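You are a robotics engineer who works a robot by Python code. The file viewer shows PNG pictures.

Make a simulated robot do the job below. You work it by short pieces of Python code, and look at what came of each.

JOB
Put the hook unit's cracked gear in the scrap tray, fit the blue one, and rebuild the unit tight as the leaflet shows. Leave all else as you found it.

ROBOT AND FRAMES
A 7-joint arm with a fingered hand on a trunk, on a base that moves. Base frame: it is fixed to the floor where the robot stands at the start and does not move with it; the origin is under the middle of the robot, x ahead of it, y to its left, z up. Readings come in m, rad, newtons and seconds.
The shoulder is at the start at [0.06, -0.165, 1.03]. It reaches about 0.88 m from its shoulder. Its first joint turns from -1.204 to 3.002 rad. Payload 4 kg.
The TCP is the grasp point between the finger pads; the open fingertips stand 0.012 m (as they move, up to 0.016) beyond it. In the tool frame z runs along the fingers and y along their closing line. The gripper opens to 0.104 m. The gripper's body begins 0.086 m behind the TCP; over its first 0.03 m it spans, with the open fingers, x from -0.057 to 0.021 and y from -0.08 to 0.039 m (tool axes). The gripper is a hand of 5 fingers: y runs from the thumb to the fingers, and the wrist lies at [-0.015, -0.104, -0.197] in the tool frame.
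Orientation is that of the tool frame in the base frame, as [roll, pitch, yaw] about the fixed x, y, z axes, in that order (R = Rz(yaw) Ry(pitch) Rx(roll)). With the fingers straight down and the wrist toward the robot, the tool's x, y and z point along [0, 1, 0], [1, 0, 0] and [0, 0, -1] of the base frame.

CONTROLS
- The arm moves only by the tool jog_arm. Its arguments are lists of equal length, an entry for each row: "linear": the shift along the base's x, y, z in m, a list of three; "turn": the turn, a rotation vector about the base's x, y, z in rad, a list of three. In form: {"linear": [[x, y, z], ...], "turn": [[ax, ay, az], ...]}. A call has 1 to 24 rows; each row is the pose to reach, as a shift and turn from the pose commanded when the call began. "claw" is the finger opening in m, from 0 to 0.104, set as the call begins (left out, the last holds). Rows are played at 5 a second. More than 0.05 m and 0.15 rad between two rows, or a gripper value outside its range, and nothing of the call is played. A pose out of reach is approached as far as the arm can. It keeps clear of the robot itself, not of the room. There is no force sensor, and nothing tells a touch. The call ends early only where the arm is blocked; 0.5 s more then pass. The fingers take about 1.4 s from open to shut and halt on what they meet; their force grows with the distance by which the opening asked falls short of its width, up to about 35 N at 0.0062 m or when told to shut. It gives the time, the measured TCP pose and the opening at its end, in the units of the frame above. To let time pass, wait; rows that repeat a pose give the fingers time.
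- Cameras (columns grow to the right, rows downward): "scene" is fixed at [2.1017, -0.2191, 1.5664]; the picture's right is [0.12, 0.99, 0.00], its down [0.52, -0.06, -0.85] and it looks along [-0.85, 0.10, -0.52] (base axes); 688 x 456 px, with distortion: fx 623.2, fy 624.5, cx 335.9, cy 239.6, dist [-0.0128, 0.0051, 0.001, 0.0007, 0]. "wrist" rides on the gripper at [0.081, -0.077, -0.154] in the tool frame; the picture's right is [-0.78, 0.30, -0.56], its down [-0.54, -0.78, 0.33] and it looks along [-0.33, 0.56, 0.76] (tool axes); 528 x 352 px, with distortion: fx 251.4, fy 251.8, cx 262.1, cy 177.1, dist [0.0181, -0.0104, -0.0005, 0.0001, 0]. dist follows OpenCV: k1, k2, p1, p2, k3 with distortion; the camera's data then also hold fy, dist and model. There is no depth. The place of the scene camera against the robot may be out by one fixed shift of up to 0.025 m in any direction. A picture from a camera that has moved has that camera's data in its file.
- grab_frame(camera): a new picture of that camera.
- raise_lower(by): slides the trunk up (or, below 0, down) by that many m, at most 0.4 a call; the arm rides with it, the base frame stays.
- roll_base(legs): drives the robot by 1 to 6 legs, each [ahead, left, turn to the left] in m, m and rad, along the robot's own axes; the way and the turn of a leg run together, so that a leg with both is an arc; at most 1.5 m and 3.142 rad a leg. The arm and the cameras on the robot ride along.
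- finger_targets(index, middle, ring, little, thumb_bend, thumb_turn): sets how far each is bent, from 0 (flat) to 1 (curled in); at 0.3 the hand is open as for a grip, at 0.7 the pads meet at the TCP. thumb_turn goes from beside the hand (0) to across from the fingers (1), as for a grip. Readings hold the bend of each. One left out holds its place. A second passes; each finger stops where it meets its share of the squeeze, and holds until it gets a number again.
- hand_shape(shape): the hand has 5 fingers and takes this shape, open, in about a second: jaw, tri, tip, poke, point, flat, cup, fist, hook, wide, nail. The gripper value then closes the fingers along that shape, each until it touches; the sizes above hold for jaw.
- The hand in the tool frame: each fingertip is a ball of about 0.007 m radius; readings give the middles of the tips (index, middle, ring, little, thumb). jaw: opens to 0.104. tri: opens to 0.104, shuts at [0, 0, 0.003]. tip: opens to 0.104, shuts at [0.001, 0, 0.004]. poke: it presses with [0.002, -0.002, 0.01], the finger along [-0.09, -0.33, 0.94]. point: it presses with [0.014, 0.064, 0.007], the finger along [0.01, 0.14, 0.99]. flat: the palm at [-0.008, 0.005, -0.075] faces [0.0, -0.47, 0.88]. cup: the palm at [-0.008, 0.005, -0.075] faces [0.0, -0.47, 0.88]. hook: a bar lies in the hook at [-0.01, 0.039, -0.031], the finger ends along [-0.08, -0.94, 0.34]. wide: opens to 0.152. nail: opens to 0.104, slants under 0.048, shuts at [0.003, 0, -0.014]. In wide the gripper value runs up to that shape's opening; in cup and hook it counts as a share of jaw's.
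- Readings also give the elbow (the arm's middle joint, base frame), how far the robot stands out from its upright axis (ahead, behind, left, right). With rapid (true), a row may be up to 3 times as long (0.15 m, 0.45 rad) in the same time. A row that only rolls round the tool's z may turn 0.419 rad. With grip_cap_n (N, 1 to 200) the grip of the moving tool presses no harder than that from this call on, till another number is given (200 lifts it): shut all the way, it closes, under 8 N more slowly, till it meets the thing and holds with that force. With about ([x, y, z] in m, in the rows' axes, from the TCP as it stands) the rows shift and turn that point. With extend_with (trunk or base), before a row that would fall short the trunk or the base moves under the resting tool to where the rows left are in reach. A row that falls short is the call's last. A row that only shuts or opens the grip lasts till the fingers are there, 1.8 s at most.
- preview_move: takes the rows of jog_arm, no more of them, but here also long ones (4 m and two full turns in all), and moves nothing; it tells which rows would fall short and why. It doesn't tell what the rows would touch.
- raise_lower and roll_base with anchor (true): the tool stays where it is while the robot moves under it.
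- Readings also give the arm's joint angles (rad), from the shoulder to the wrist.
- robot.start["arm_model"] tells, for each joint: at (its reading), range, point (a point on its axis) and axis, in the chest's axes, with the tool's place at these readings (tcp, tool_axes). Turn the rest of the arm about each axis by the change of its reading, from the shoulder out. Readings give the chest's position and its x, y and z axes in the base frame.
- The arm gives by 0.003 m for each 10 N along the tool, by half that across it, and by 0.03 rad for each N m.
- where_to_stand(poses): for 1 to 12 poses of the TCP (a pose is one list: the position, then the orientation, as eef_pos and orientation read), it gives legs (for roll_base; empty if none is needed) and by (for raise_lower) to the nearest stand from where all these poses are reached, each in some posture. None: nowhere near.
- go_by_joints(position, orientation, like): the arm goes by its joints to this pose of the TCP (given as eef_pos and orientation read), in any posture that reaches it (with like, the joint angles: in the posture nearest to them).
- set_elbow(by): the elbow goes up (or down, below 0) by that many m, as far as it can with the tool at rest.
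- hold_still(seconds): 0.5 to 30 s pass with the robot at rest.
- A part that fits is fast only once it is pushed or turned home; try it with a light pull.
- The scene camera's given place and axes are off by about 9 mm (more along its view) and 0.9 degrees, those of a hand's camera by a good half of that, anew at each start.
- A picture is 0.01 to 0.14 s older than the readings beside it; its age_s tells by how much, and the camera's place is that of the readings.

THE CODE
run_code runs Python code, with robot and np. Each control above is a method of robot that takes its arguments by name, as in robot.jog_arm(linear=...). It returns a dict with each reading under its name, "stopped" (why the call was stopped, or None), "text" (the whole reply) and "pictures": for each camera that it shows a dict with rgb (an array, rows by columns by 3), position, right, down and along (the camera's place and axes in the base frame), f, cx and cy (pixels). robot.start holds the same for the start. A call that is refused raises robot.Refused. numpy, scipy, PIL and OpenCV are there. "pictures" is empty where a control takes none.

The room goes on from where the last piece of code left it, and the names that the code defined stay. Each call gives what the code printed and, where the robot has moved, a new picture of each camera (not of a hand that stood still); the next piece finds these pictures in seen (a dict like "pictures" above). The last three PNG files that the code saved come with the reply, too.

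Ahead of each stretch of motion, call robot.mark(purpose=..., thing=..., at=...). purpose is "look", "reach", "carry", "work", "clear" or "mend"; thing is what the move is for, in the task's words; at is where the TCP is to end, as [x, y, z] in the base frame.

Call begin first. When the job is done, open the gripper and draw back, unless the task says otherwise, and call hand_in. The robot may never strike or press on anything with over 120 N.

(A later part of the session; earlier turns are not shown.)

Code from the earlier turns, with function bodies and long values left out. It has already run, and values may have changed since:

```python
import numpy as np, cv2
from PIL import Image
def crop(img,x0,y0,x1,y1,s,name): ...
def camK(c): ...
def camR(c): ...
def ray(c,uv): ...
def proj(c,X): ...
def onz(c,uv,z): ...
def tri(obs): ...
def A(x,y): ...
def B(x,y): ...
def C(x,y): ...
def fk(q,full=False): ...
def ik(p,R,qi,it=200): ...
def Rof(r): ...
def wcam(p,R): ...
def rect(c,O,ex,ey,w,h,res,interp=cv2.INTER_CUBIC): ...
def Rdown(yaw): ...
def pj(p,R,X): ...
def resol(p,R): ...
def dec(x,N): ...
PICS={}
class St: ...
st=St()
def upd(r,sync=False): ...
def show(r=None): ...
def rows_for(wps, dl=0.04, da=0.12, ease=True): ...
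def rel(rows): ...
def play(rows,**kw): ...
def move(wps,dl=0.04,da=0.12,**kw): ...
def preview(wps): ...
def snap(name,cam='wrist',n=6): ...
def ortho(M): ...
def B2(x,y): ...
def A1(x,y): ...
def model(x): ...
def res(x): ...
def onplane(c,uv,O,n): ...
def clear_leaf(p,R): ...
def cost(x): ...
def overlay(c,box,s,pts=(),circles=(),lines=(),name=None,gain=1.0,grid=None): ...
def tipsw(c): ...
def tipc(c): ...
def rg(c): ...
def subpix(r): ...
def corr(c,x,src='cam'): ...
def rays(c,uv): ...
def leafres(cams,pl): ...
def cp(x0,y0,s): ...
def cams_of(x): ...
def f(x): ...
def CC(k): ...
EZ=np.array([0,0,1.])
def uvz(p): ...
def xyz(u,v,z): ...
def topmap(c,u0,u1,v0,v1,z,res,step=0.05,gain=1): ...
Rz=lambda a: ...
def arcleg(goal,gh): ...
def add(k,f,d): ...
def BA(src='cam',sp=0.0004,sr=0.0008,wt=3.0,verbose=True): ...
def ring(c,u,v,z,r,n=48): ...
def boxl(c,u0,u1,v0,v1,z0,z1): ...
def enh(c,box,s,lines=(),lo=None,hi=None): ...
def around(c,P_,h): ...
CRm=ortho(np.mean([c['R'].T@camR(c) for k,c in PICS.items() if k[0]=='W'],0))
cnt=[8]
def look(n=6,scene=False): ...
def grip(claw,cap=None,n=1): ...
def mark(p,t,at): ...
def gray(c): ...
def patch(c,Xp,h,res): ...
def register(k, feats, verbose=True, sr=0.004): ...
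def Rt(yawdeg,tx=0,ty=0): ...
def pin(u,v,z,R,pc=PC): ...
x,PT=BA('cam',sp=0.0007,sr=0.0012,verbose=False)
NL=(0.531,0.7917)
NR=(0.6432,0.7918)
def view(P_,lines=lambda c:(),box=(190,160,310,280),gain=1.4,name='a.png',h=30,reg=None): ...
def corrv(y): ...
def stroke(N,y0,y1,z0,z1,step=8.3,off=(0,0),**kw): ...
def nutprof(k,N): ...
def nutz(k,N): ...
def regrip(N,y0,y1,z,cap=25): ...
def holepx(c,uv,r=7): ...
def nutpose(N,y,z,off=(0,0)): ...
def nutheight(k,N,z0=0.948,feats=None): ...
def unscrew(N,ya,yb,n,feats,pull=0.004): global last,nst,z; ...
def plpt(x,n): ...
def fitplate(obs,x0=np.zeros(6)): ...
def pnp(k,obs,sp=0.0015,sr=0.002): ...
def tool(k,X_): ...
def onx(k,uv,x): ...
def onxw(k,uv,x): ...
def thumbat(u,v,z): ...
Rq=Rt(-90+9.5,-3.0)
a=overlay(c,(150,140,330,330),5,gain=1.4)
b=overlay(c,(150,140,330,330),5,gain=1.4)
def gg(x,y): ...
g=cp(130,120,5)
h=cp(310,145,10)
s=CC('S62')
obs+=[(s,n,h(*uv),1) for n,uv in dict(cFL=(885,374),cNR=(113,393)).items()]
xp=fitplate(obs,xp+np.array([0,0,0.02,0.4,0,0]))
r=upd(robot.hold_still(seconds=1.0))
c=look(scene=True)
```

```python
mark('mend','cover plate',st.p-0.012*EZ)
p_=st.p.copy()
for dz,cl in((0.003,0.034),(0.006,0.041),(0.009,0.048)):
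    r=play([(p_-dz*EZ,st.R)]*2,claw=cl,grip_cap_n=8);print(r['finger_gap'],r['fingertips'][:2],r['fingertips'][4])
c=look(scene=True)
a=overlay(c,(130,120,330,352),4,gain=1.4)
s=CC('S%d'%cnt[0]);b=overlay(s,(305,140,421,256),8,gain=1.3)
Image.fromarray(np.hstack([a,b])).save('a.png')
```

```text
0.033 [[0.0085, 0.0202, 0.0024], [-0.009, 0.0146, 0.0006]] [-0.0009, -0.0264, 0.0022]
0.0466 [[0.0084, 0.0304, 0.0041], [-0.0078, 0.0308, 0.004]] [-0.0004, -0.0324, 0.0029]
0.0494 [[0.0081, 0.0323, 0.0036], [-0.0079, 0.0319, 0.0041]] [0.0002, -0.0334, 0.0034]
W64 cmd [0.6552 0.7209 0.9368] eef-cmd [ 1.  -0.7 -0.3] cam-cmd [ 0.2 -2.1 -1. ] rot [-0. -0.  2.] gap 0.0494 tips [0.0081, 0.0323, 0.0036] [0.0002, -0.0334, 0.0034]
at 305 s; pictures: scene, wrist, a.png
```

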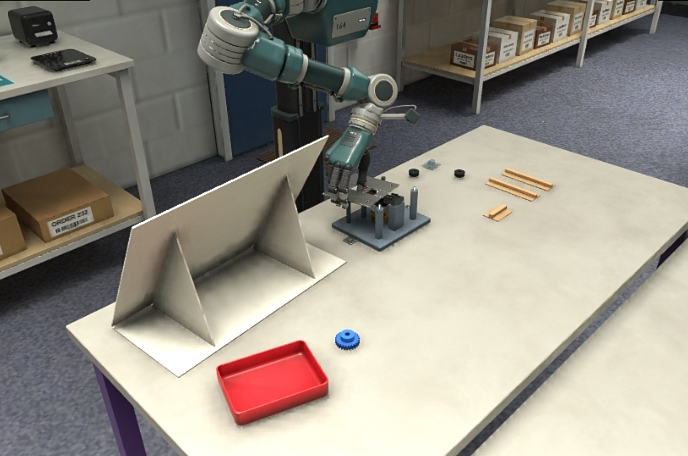

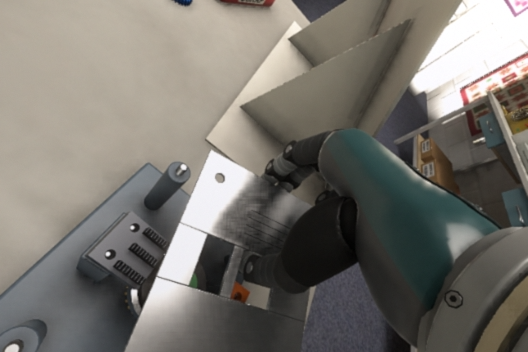

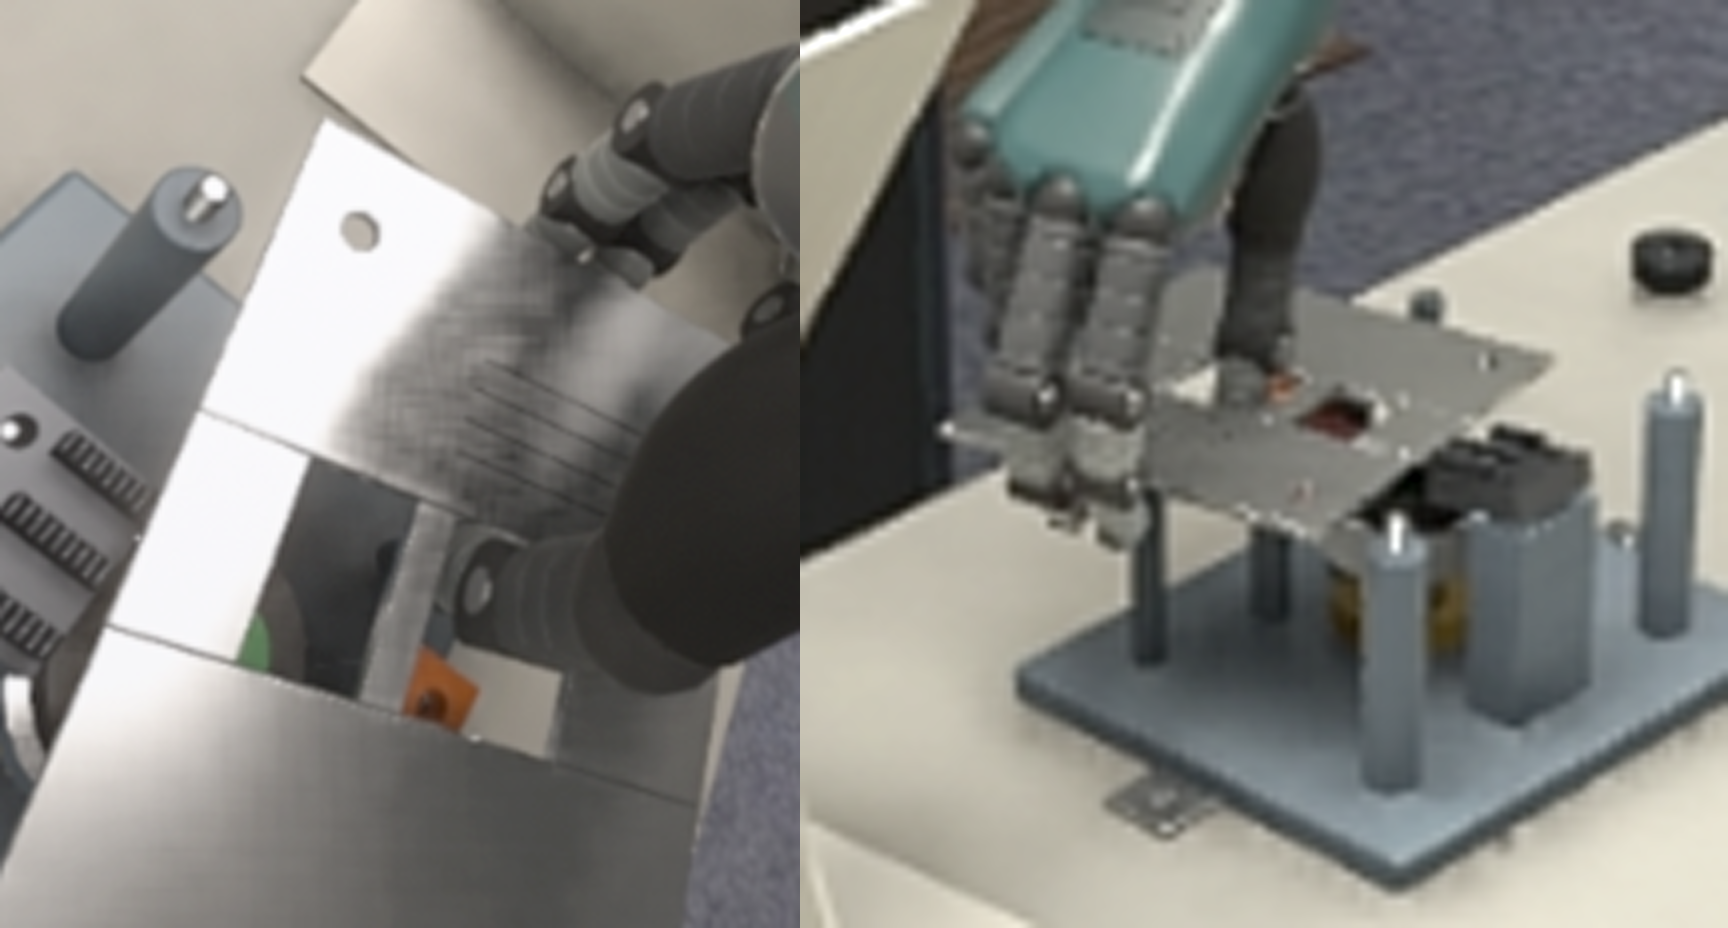

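```python
g=cp(130,120,4);h=cp(305,140,8)
c=pnp('W64',[(PT['lb'],g(301,77)),(xyz(*NR,0.9385),g(212,186)),(PT['dogR'],g(17,430))]);s=CC('S64')
obs=[(c,n,g(*uv),1) for n,uv in dict(cFR=(325,117),hR=(360,232),sFR=(310,456),sFL=(237,663),sNR=(418,502),sNL=(360,700),wFL=(404,714),wNL=(553,760)).items()]
obs+=[(s,n,h(uv[0]-800,uv[1]),1) for n,uv in dict(cFL=(1555,357),cNR=(942,428),hL=(1490,358),hR=(1301,490)).items()]
xp=fitplate(obs,xp)
for n in ('cFL','cFR','cNL','cNR','wFR','wNR','wFL','wNL'): print(n,uvz(plpt(xp,n)),tool('W64',plpt(xp,n)))
```

```text
W64 res [ 0.3 -0.2 -0.1  0.8 -0.  -0.2] tcp-cmd [ 1.6 -1.  -1.3]
plate d(mm) [ 25.4 -37.5   2.5] rot deg [ 0.35 -6.26 15.95] res [-0.3 -0.   0.2 -0.6  0.4 -0.1 -0.2  0.3  0.4 -0.7 -0.2  0.4 -0.4  0.2  0.1  0.2  0.  -0.4 -0.2  0.1 -0.8  0.5 -0.3  0.8]
cFL [0.5274 0.7461 0.9276] [ 0.0468 -0.1232  0.002 ]
cFR [0.6669 0.7861 0.9434] [ 0.0632  0.0217 -0.0056]
cNL [0.558  0.6387 0.9286] [-0.0642 -0.1106  0.0016]
cNR [0.6975 0.6787 0.9444] [-0.0477  0.0343 -0.006 ]
wFR [0.6256 0.7243 0.9377] [ 0.0091 -0.0295 -0.0028]
wNR [0.6338 0.6955 0.9379] [-0.0207 -0.0261 -0.0029]
wFL [0.595  0.7156 0.9342] [ 0.0055 -0.0612 -0.0012]
wNL [0.6032 0.6867 0.9345] [-0.0243 -0.0578 -0.0013]
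at 305 s; pictures: none, as the robot has not moved
```

```python
Cm=xyz(0.6124,0.7125,st.p[2]);Rd=Rz(np.radians(-8))
p1=Cm+Rd@(st.p-Cm)+xyz(0.0036,0.0,0)
move([(p1,Rd@st.R)],dl=0.003,da=0.03)
p_=st.p.copy()
for dz,cl in((0.002,0.054),(0.003,0.061)):
    r=play([(p_-dz*EZ,st.R)]*2,claw=cl);print(r['finger_gap'])
c=look(scene=True)
a=overlay(c,(130,120,330,352),4,gain=1.4)
s=CC('S%d'%cnt[0]);b=overlay(s,(305,140,421,256),8,gain=1.3)
Image.fromarray(np.hstack([a,b])).save('a.png')
```

```text
t 306.4 stop None pos [0.9703, -0.0753, 0.9362] err mm [ 0.5 -0.5 -0.6] rot err [0.004 0.003 0.004] gap 0.0461 q [1.464, 1.058, -1.948, 2.046, -2.199, 1.789, -0.513] elbow [0.9055, -0.2893, 1.2532] chest [0.4414, -0.0891, 1.2816]
0.0545
0.0616
W65 cmd [0.6596 0.7149 0.9338] eef-cmd [ 2.3  0.  -0.3] cam-cmd [-0.4 -2.5 -0.4] rot [-0.  3.  3.] gap 0.0616 tips [0.0091, 0.0381, 0.0043] [-0.0016, -0.04, 0.0025]
at 308 s; pictures: scene, wrist, a.png
```

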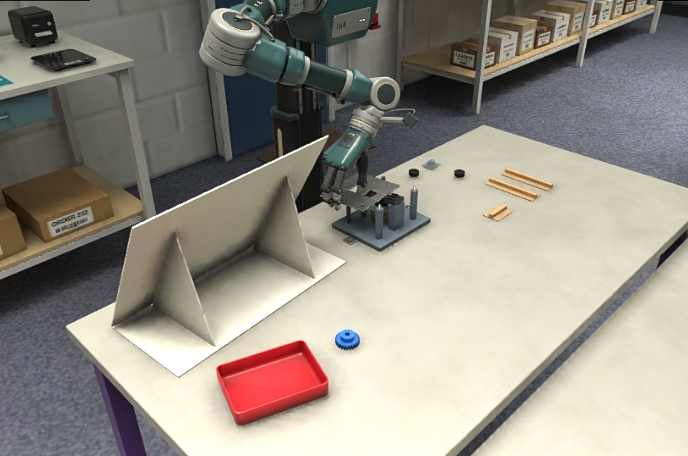

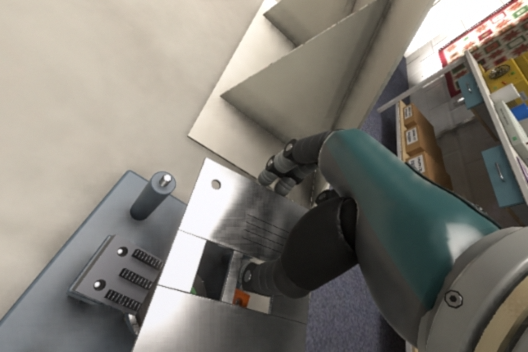

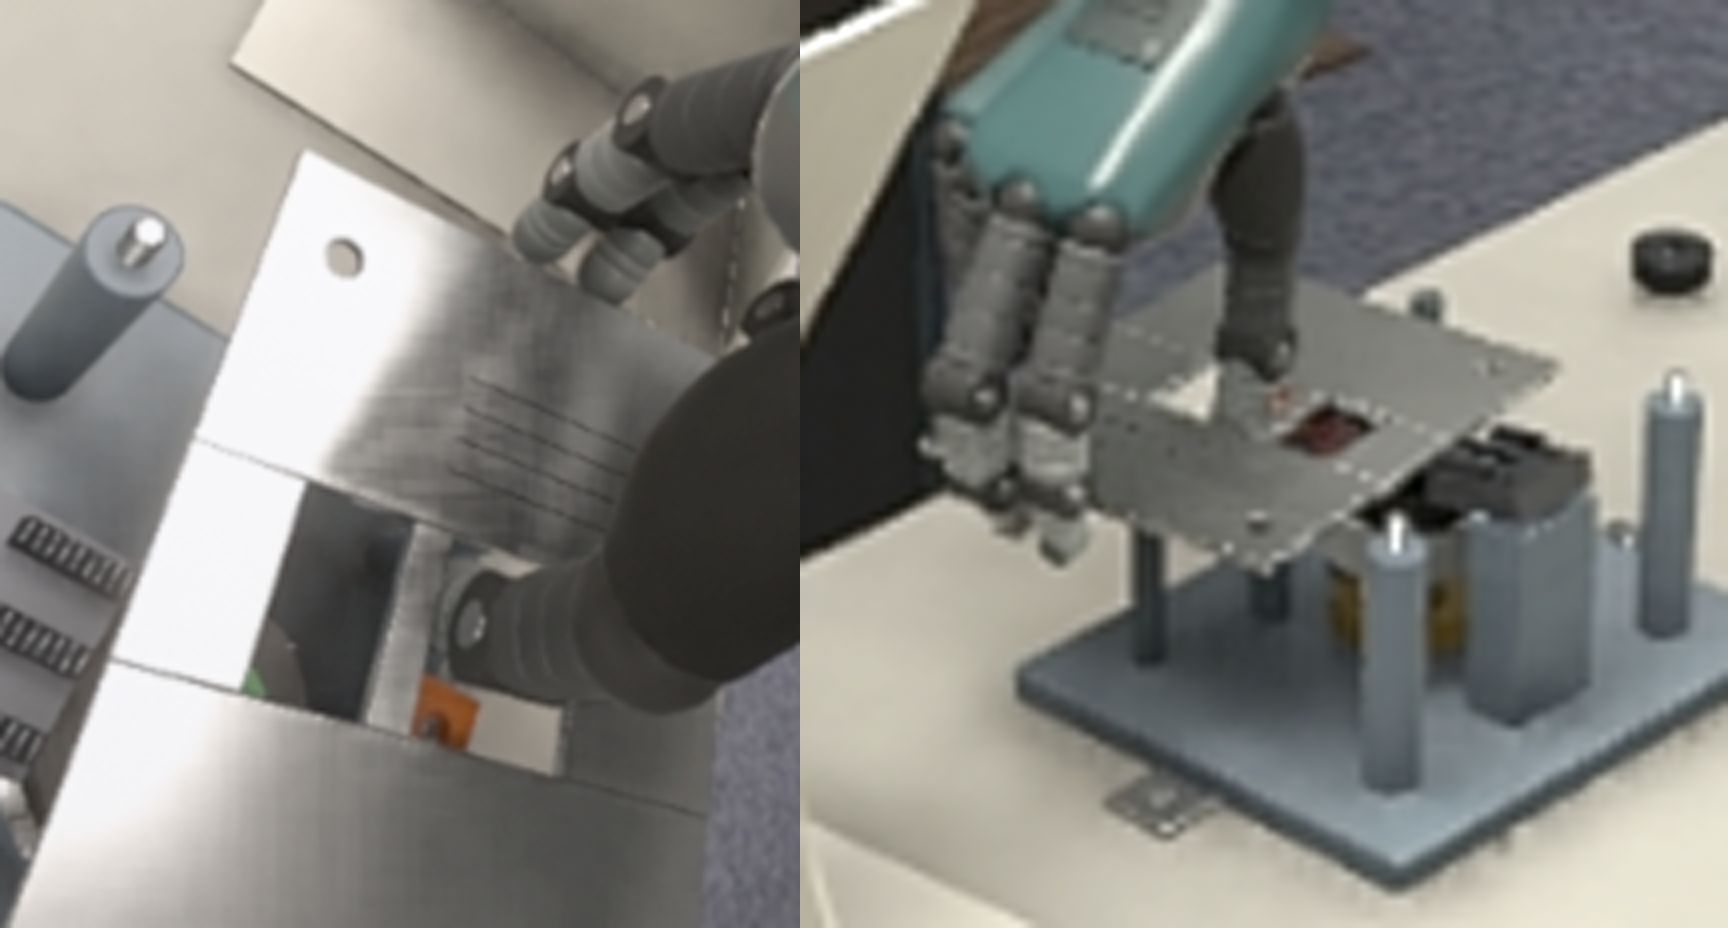

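```python
c=pnp('W65',[(PT['lb'],g(230,64)),(xyz(*NR,0.9385),g(147,232)),(PT['dogR'],(122,251)),(PT['dogL'],(99.5,285))]);s=CC('S65')
obs=[(c,n,g(*uv),1) for n,uv in dict(cFR=(302,150),hR=(345,257),sFR=(306,479),sFL=(242,691),sNR=(417,520),sNL=(362,720),wFL=(410,735),wNL=(557,775)).items()]
obs+=[(s,n,h(uv[0]-800,uv[1]),1) for n,uv in dict(cFL=(1560,368),cFR=(1265,567),hL=(1490,367),hR=(1258,526)).items()]
xp=fitplate(obs,xp)
for n in ('cFL','cFR','cNL','cNR','wFR','wNR','wFL','wNL'): print(n,uvz(plpt(xp,n)),tool('W65',plpt(xp,n)))
print([uvz(c['tcpr']+c['Rr']@np.array(t)) for t in st.r['fingertips']])
```

```text
W65 res [-0.1 -0.2  0.2  0.2  0.2  0.2 -0.4 -0.5] tcp-cmd [ 1.5 -0.5 -0.8]
plate d(mm) [ 27.3 -39.1  -2.1] rot deg [ 0.19 -1.52  9.31] res [ 0.3 -0.4 -0.2 -0.1  0.2  0.2 -0.1 -0.1 -0.6 -0.2  0.7  0.8 -0.5 -0.1  0.3 -0.1  0.4 -0.5 -0.   0.3 -0.3  0.8 -0.1  0.3]
cFL [0.5333 0.7541 0.9295] [ 0.0431 -0.1274 -0.0024]
cFR [0.6773 0.7777 0.9334] [0.0624 0.0173 0.0009]
cNL [0.5514 0.6439 0.9294] [-0.0677 -0.1126 -0.0015]
cNR [0.6954 0.6675 0.9333] [-0.0483  0.0321  0.0018]
wFR [0.6289 0.7211 0.9318] [ 0.0072 -0.0328  0.    ]
wNR [0.6337 0.6915 0.9318] [-0.0225 -0.0289  0.0003]
wFL [0.5973 0.716  0.931 ] [ 0.003  -0.0645 -0.0007]
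wNL [0.6022 0.6864 0.931 ] [-0.0267 -0.0606 -0.0005]
[array([0.6991, 0.7245, 0.9307]), array([0.6998, 0.7065, 0.931 ]), array([0.6517, 0.6894, 0.9884]), array([0.6517, 0.6782, 0.994 ]), array([0.6213, 0.7116, 0.9285])]
at 308 s; pictures: none, as the robot has not moved
```

```python
move([(st.p+xyz(-0.001,-0.001,0.012),st.R),(st.p+xyz(-0.001,-0.001,0.045),st.R)],dl=0.011)
r=upd(robot.hand_shape(shape='wide'))
Rw=Rt(-180+9.3,-1)
pw=xyz(0.6143,0.7109,0.9235)+0.011*Rw[:,0]
mark('mend','cover plate',pw)
rr=preview([(pw+0.04*EZ,Rw),(pw,Rw)])
if 'every row' in rr['text']:
    move([(pw+0.04*EZ,Rw)],claw=0.124,da=0.14)
    print(st.r['fingertips'])
    c=look(8,scene=True)
    overlay(c,(60,60,400,352),4,gain=1.3,name='a.png',lines=[proj(c,[plpt(xp,n) for n in('cFL','cFR','cNR','cNL','cFL')])])
    s=CC('S%d'%cnt[0]);overlay(s,(305,120,441,256),8,gain=1.3,name='b.png',lines=[proj(s,[plpt(xp,n) for n in('cFL','cFR','cNR','cNL','cFL')])])
```

```text
t 309.6 stop None pos [0.97, -0.0759, 0.9797] err mm [ 1.6 -1.3  0.9] rot err [0.003 0.    0.005] gap 0.0631 q [1.538, 1.094, -1.899, 2.105, -2.138, 1.871, -0.552] elbow [0.9039, -0.2978, 1.2676] chest [0.4413, -0.0891, 1.2816]
every row is in reach
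fingertips at the last pose, as now bent (base frame): [[0.897, -0.113, 0.94], [0.884, -0.102, 0.938], [0.872, -0.088, 0.94], [0.866, -0.07, 0.956], [1.002, 0.013, 0.937]]
t 313.4 stop None pos [0.947, -0.049, 0.9661] err mm [0.3 0.1 2.6] rot err [-0.002  0.004  0.001] gap 0.1241 q [1.609, 0.916, -1.986, 1.606, -1.243, 1.773, 0.492] elbow [0.9199, -0.2429, 1.2824] chest [0.4424, -0.0872, 1.2834]
[[0.0065, 0.0695, -0.0027], [-0.0115, 0.0685, -0.0018], [-0.0272, 0.0697, -0.0062], [-0.0432, 0.0667, -0.0263], [-0.0006, -0.0688, -0.0035]]
W66 cmd [0.6252 0.7127 0.9635] eef-cmd [0.1 0.3 2.6] cam-cmd [-2.  -2.3  1.3] rot [-7. -1.  2.] gap 0.1241 tips [0.0065, 0.0695, -0.0027] [-0.0006, -0.0688, -0.0035]
at 313 s; pictures: scene, wrist, a.png, b.png
```

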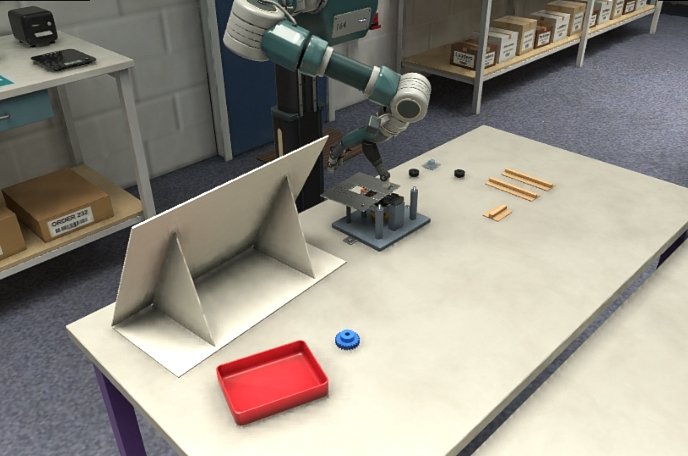

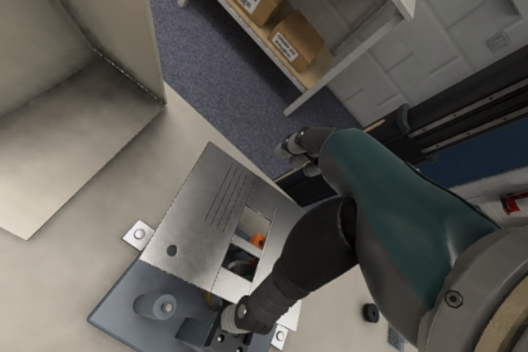

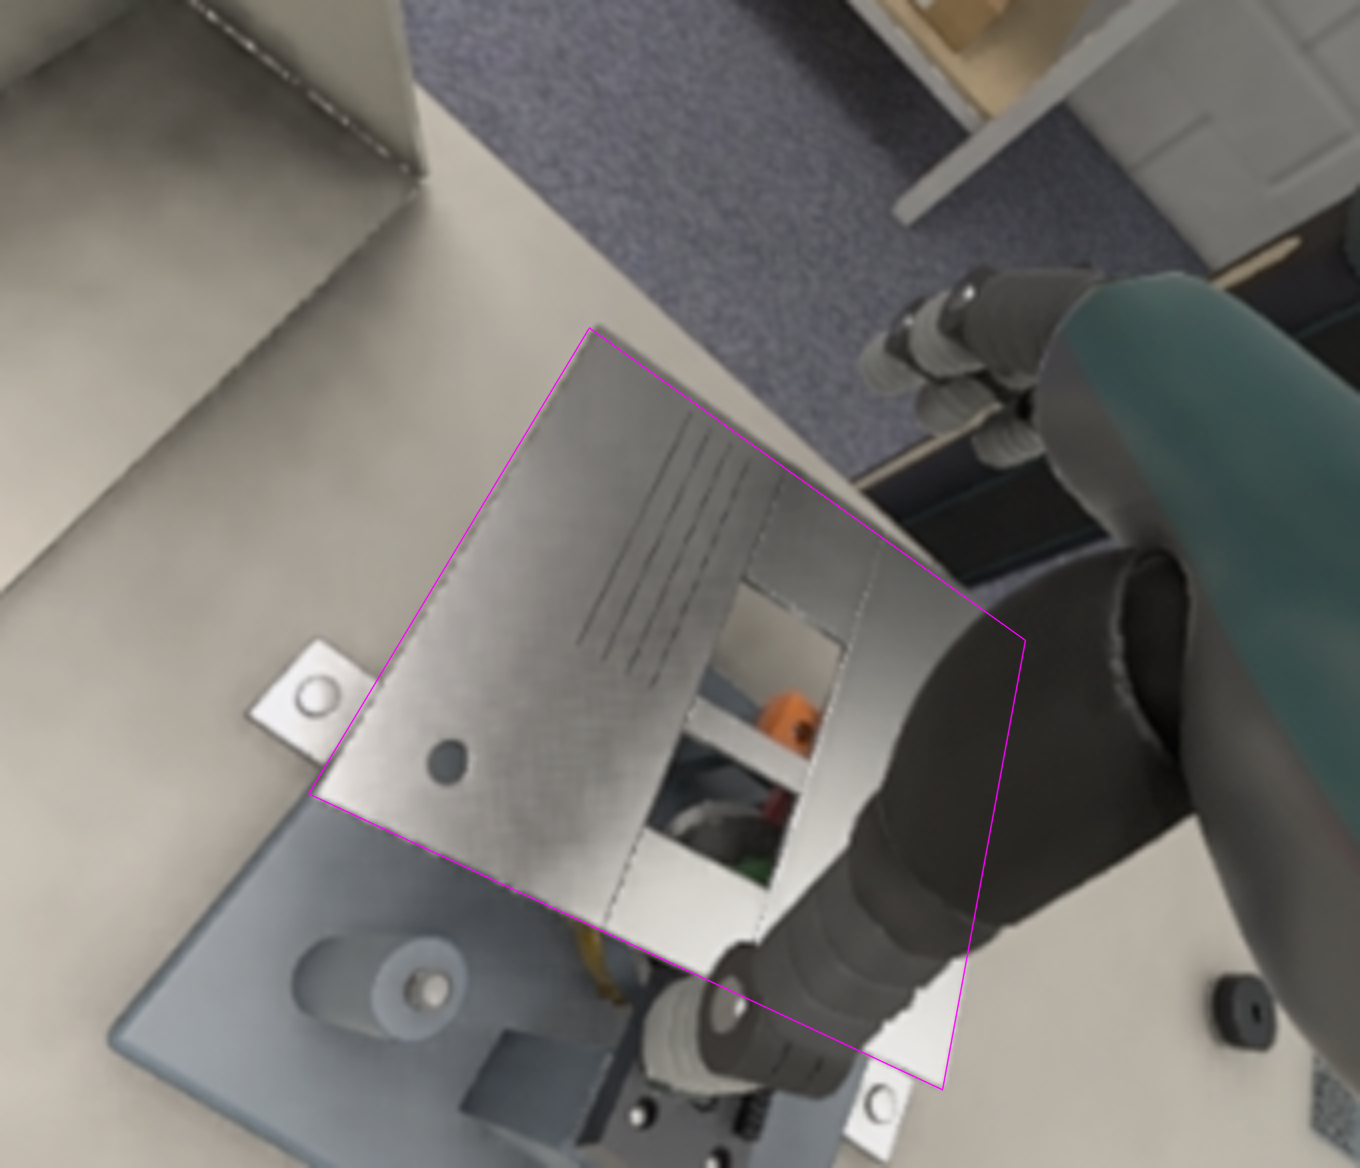

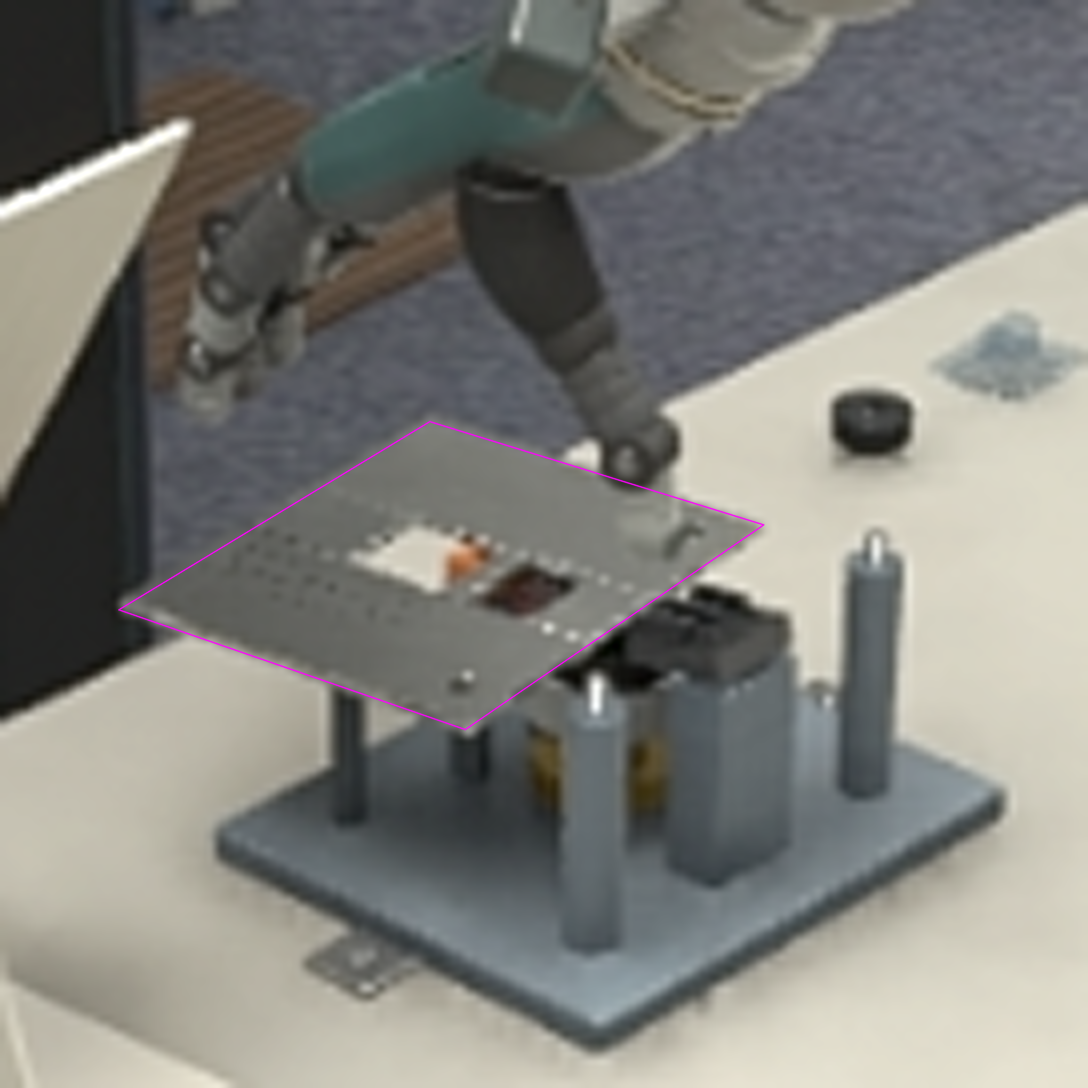

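```python
pw=pw+xyz(0.0012,0.0012,-0.0005)
move([(pw,Rw)],dl=0.012)
grip(0.1075,25,n=2);print(st.r['fingertips'])
c=look(6,scene=True);kw0=cnt[0]
a=overlay(c,(120,100,360,352),3,gain=1.3)
s=CC('S%d'%cnt[0]);b=overlay(s,(305,135,431,261),6,gain=1.3)
Image.fromarray(np.hstack([a,b])).save('a.png')
if 0.104<st.r['finger_gap']<0.114:
    move([(pw+0.006*EZ,Rw)],dl=0.002);print(st.r['fingertips'])
    c=look(6,scene=True)
    a=overlay(c,(120,100,360,352),3,gain=1.3)
    s=CC('S%d'%cnt[0]);b=overlay(s,(305,135,431,261),6,gain=1.3)
    Image.fromarray(np.hstack([a,b])).save('b.png')
```

```text
t 314.7 stop None pos [0.9494, -0.0495, 0.923] err mm [ 1.  -0.2  0. ] rot err [-0.006  0.004  0.004] gap 0.1241 q [1.522, 0.881, -1.997, 1.543, -1.285, 1.703, 0.457] elbow [0.9238, -0.2301, 1.2623] chest [0.4426, -0.0875, 1.2835]
gap 0.1143 bend [0.29, 0.3, 0.29, 0.31, 0.38, 0.97] None
[[0.0058, 0.0634, -0.0016], [-0.0109, 0.0595, 0.0024], [-0.0275, 0.0618, -0.0008], [-0.0421, 0.0571, -0.0201], [0.0014, -0.0589, 0.0009]]
W67 cmd [0.6264 0.7139 0.923 ] eef-cmd [0.3 1.  0.5] cam-cmd [-2.4 -1.8 -0.6] rot [-6. -1.  3.] gap 0.1143 tips [0.0058, 0.0634, -0.0016] [0.0014, -0.0589, 0.0009]
at 316 s; pictures: scene, wrist, a.png
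```

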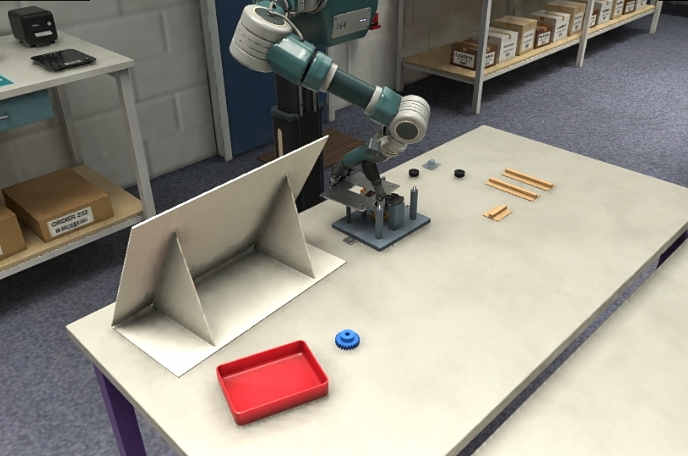

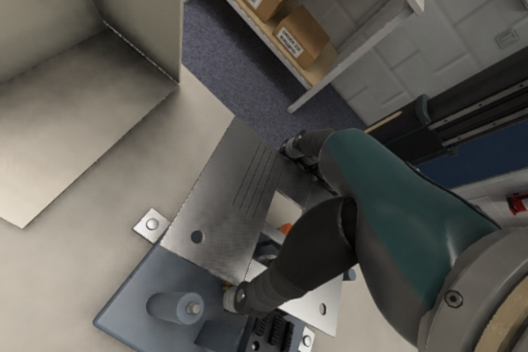

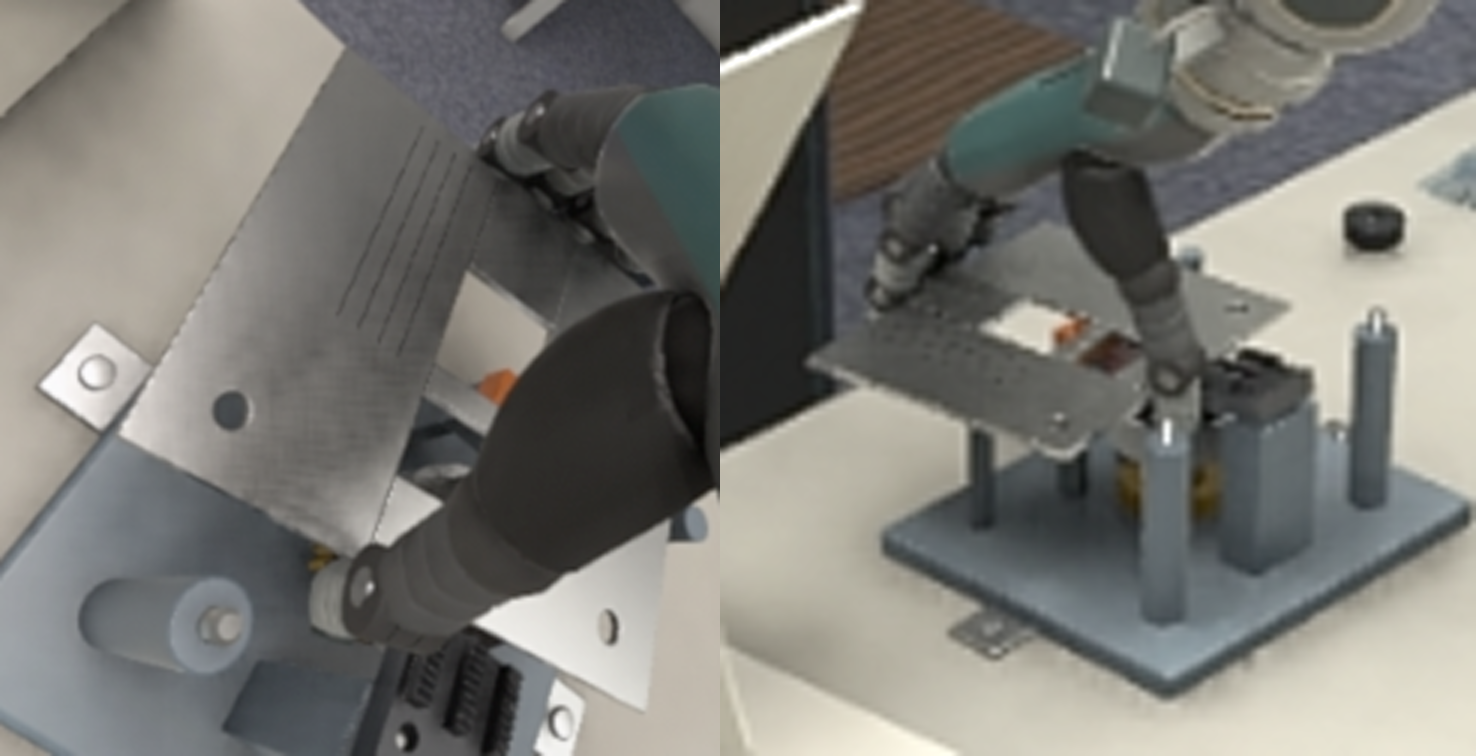

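```python
def plate_in_hand(k,obsd,x0):
    c=CC(k);x=fitplate([(c,n,uv,1) for n,uv in obsd.items()],x0)
    cc=PICS[k];Rc=camR(cc)@CRm.T
    for n in('cFL','cFR','cNL','cNR'): print(n,uvz(plpt(x,n)),Rc.T@(plpt(x,n)-cc['tcpc']))
    return x
g=cp(120,100,3)
xp=plate_in_hand('W67',{n:g(*uv) for n,uv in dict(cNR=(345,48),cFR=(121,433),hR=(232,411),hL=(609,627),cFL=(645,711),wNR=(468,267),sFR=(393,476)).items()},xp)
move([(pw+0.006*EZ,Rw)],dl=0.002);print(st.r['fingertips'])
c=look(6,scene=True)
a=overlay(c,(120,100,360,352),3,gain=1.3)
s=CC('S%d'%cnt[0]);b=overlay(s,(305,135,431,261),6,gain=1.3)
Image.fromarray(np.hstack([a,b])).save('b.png')
```

```text
plate d(mm) [ 25.7 -40.1  -1.6] rot deg [-0.5  -2.04  8.48] res [ 0.2  0.4 -0.6  0.5  0.1 -0.3 -0.3 -0.5 -0.1  0.4 -0.1 -0.1  0.9 -0.5]
cFL [0.5324 0.7543 0.9287] [-0.0834 -0.0565 -0.0076]
cFR [0.6767 0.7758 0.9338] [ 0.0625 -0.0538 -0.0126]
cNL [0.5488 0.6438 0.9299] [-0.0854  0.0552 -0.0062]
cNR [0.6931 0.6653 0.935 ] [ 0.0605  0.0578 -0.0112]
t 317.5 stop None pos [0.9476, -0.05, 0.9277] err mm [-0.8 -0.7 -1.3] rot err [-0.004  0.003  0.004] gap 0.113 q [1.532, 0.887, -1.993, 1.552, -1.281, 1.714, 0.463] elbow [0.9206, -0.2312, 1.2628] chest [0.4431, -0.0881, 1.2811]
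[[0.0063, 0.0628, 0.0001], [-0.0109, 0.0611, 0.002], [-0.0268, 0.0617, -0.0007], [-0.0421, 0.0571, -0.0201], [0.0004, -0.0601, 0.0009]]
W68 cmd [0.6264 0.7139 0.929 ] eef-cmd [ 0.  -1.1 -1.3] cam-cmd [-1.4 -1.5 -3.2] rot [-6. -0.  3.] gap 0.113 tips [0.0063, 0.0628, 0.0001] [0.0004, -0.0601, 0.0009]
at 317 s; pictures: scene, wrist, b.png
```

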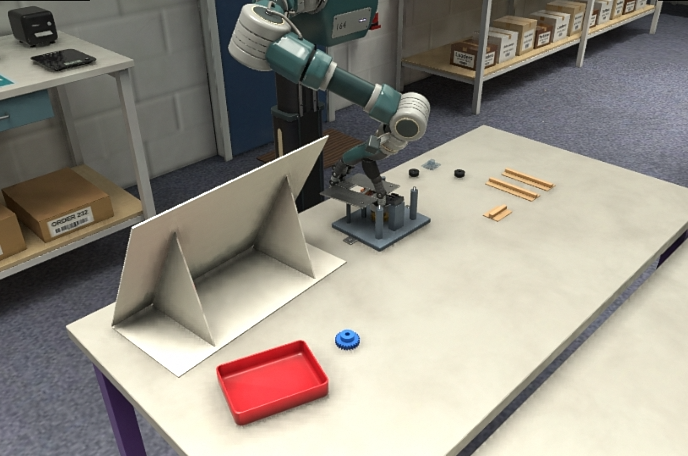

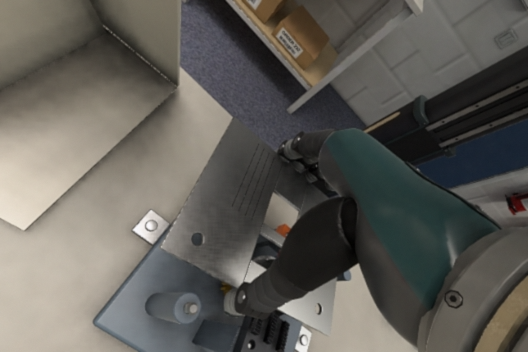

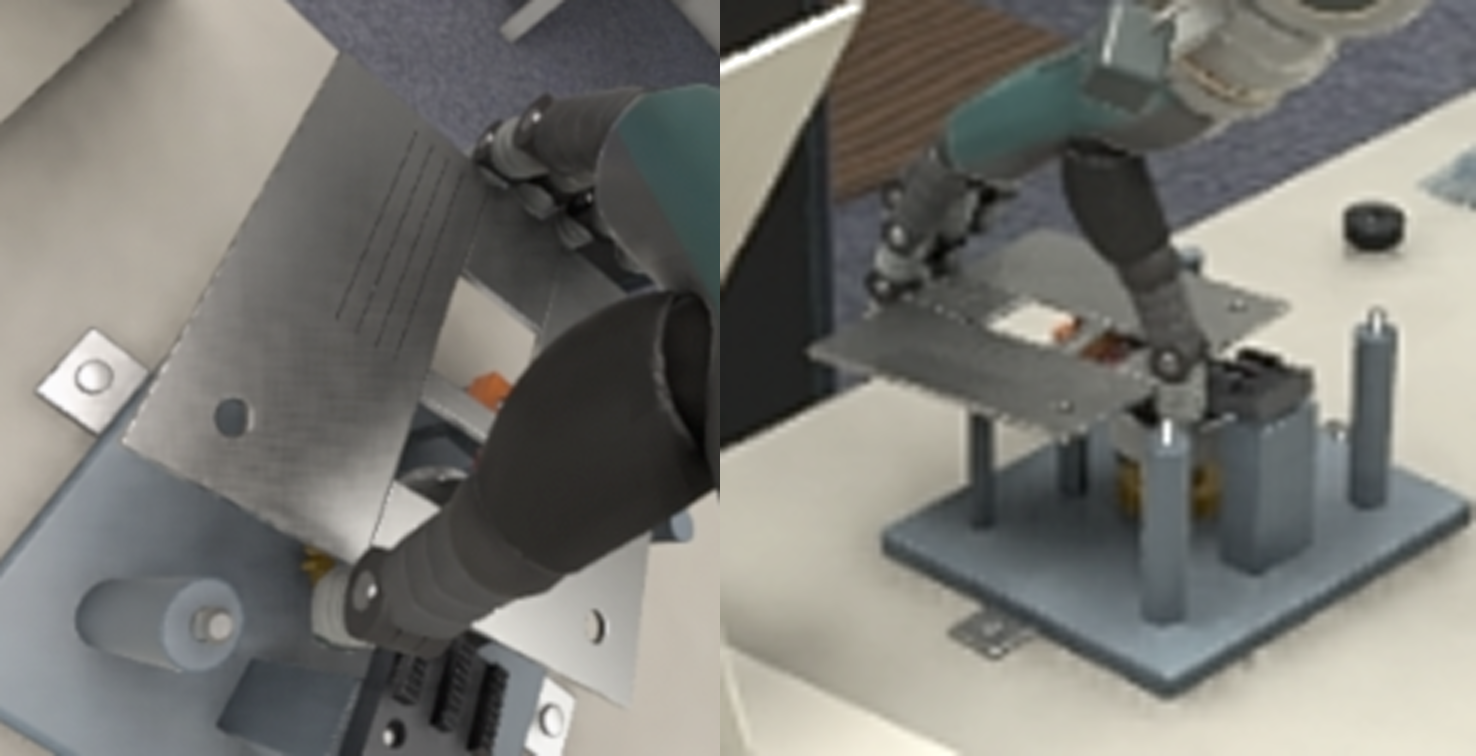

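```python
def contacts(k,x):
    cc=PICS[k];Rc=camR(cc)@CRm.T;Pn=np.array([Rc.T@(plpt(x,n)-cc['tcpc']) for n in('cFL','cFR','cNL','cNR')])
    co=np.linalg.lstsq(np.c_[Pn[:,:2],np.ones(4)],Pn[:,2],rcond=None)[0]
    print('slopes deg',np.round(np.degrees(co[:2]),2),'top z at index,middle,ring,thumb',[round(1e3*float(co@[a,b,1]),1) for a,b in((.006,.056),(-.011,.056),(-.027,.056),(0,-.055))],'centre',Pn.mean(0))
contacts('W67',xp)
xp2=plate_in_hand('W68',{n:g(*uv) for n,uv in dict(cNR=(338,52),cFR=(122,441),hR=(233,418),hL=(595,626),cFL=(630,706),wNR=(460,272),sFR=(390,480)).items()},xp)
contacts('W68',xp2)
overlay(CC('W68'),(215,115,345,335),5,gain=1.8,name='a.png',circles=tipc(CC('W68')))
s=CC('S68');overlay(s,(312,150,412,235),12,gain=1.5,name='b.png',circles=tipc(s),lines=[proj(s,[plpt(xp2,n) for n in('cFL','cFR','cNR','cNL','cFL')])])
```

```text
slopes deg [-1.97  0.68] top z at index,middle,ring,thumb [-9.4, -8.8, -8.2, -10.5] centre [-0.0115  0.0007 -0.0094]
plate d(mm) [ 26.8 -39.4  -1.5] rot deg [ 1.1  -4.56  9.27] res [ 0.4  0.3 -0.3  0.7 -0.1 -0.4 -0.1 -0.6 -0.1  0.7 -0.4 -0.2  0.7 -0.3]
cFL [0.533  0.7539 0.9268] [-0.0839 -0.0561 -0.0022]
cFR [0.6766 0.7773 0.9386] [ 0.0617 -0.0552 -0.0141]
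cNL [0.551  0.6437 0.9254] [-0.0842  0.0555  0.0018]
cNR [0.6947 0.6671 0.9372] [ 0.0613  0.0564 -0.0101]
slopes deg [-4.67  2.04] top z at index,middle,ring,thumb [-5.6, -4.2, -2.9, -9.0] centre [-0.0113  0.0001 -0.0062]
at 317 s; pictures: a.png, b.png
```

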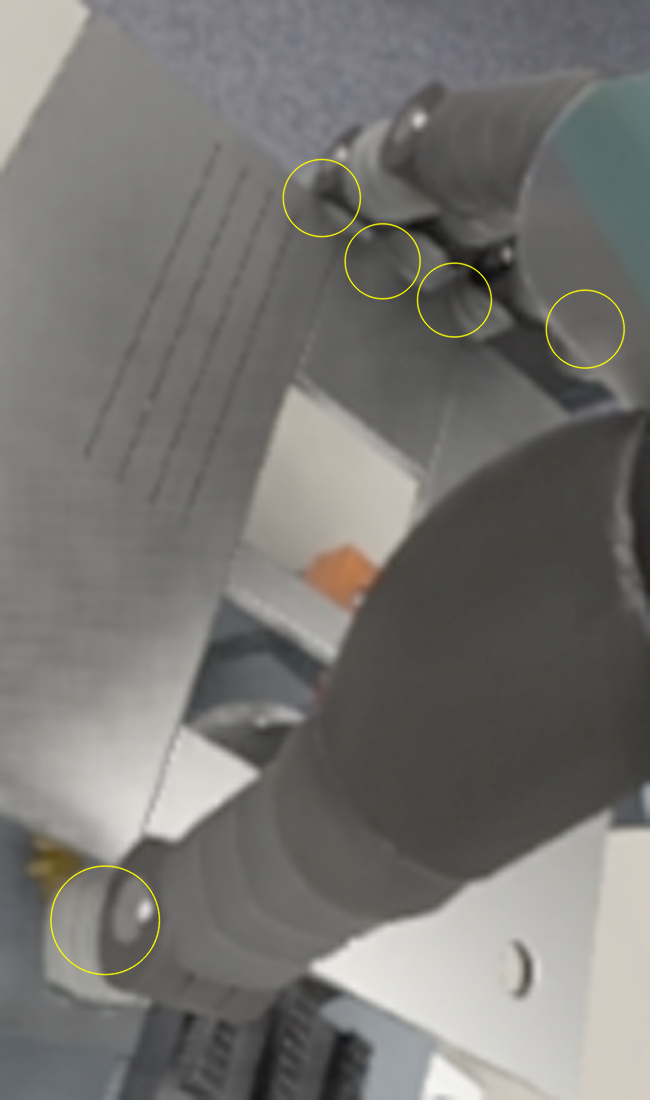

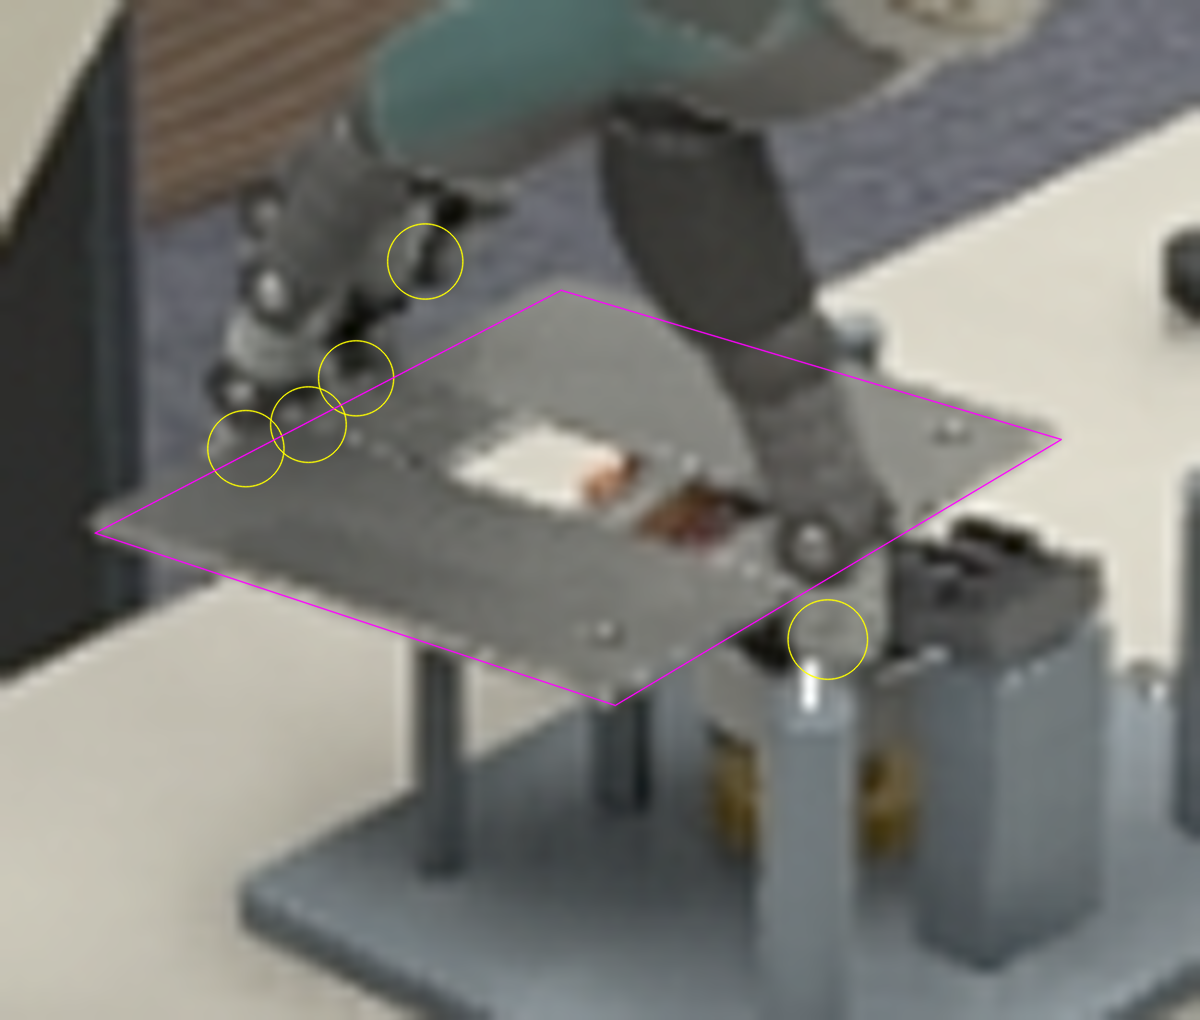

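```python
move([(pw+0.002*EZ,Rw)],dl=0.002)
grip(0.099,35,n=2);print(st.r['fingertips'])
c=look(6);k1=cnt[0]
a=overlay(c,(120,100,360,352),3,gain=1.3)
move([(pw+0.009*EZ,Rw)],dl=0.002);print(st.r['fingertips'])
c=look(6,scene=True)
b=overlay(c,(120,100,360,352),3,gain=1.3)
Image.fromarray(np.hstack([a,b])).save('a.png')
s=CC('S%d'%cnt[0]);overlay(s,(312,150,412,235),10,gain=1.5,name='b.png')
```

```text
t 318.8 stop None pos [0.948, -0.0499, 0.9248] err mm [-0.4 -0.6 -0.2] rot err [-0.006  0.004  0.005] gap 0.1119 q [1.525, 0.883, -1.993, 1.545, -1.283, 1.71, 0.457] elbow [0.9203, -0.2333, 1.2635] chest [0.4431, -0.0879, 1.2832]
gap 0.1022 bend [0.28, 0.29, 0.28, 0.32, 0.36, 0.97] None
[[0.006, 0.0641, -0.0009], [-0.0109, 0.0611, 0.002], [-0.0279, 0.0619, -0.0013], [-0.0433, 0.0568, -0.0188], [0.0008, -0.0607, 0.0001]]
W69 cmd [0.6264 0.7139 0.925 ] eef-cmd [-1.2 -0.8  2.3] cam-cmd [-2.5  0.6  0.6] rot [-6. -1.  3.] gap 0.1022 tips [0.006, 0.0641, -0.0009] [0.0008, -0.0607, 0.0001]
t 321.2 stop None pos [0.9478, -0.0494, 0.933] err mm [-0.6 -0.1  1. ] rot err [-0.003  0.001  0.006] gap 0.1019 q [1.539, 0.892, -1.99, 1.559, -1.281, 1.721, 0.464] elbow [0.9223, -0.2363, 1.2686] chest [0.4431, -0.0881, 1.2832]
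[[0.007, 0.0627, -0.0002], [-0.0113, 0.0596, 0.0027], [-0.0273, 0.0611, 0.0004], [-0.0433, 0.0568, -0.0188], [-0.0007, -0.0601, 0.0016]]
W70 cmd [0.6264 0.7139 0.932 ] eef-cmd [-0.3 -0.5  1. ] cam-cmd [-1.5 -2.1  0. ] rot [-4. -2.  4.] gap 0.1019 tips [0.007, 0.0627, -0.0002] [-0.0007, -0.0601, 0.0016]
at 321 s; pictures: scene, wrist, a.png, b.png
```

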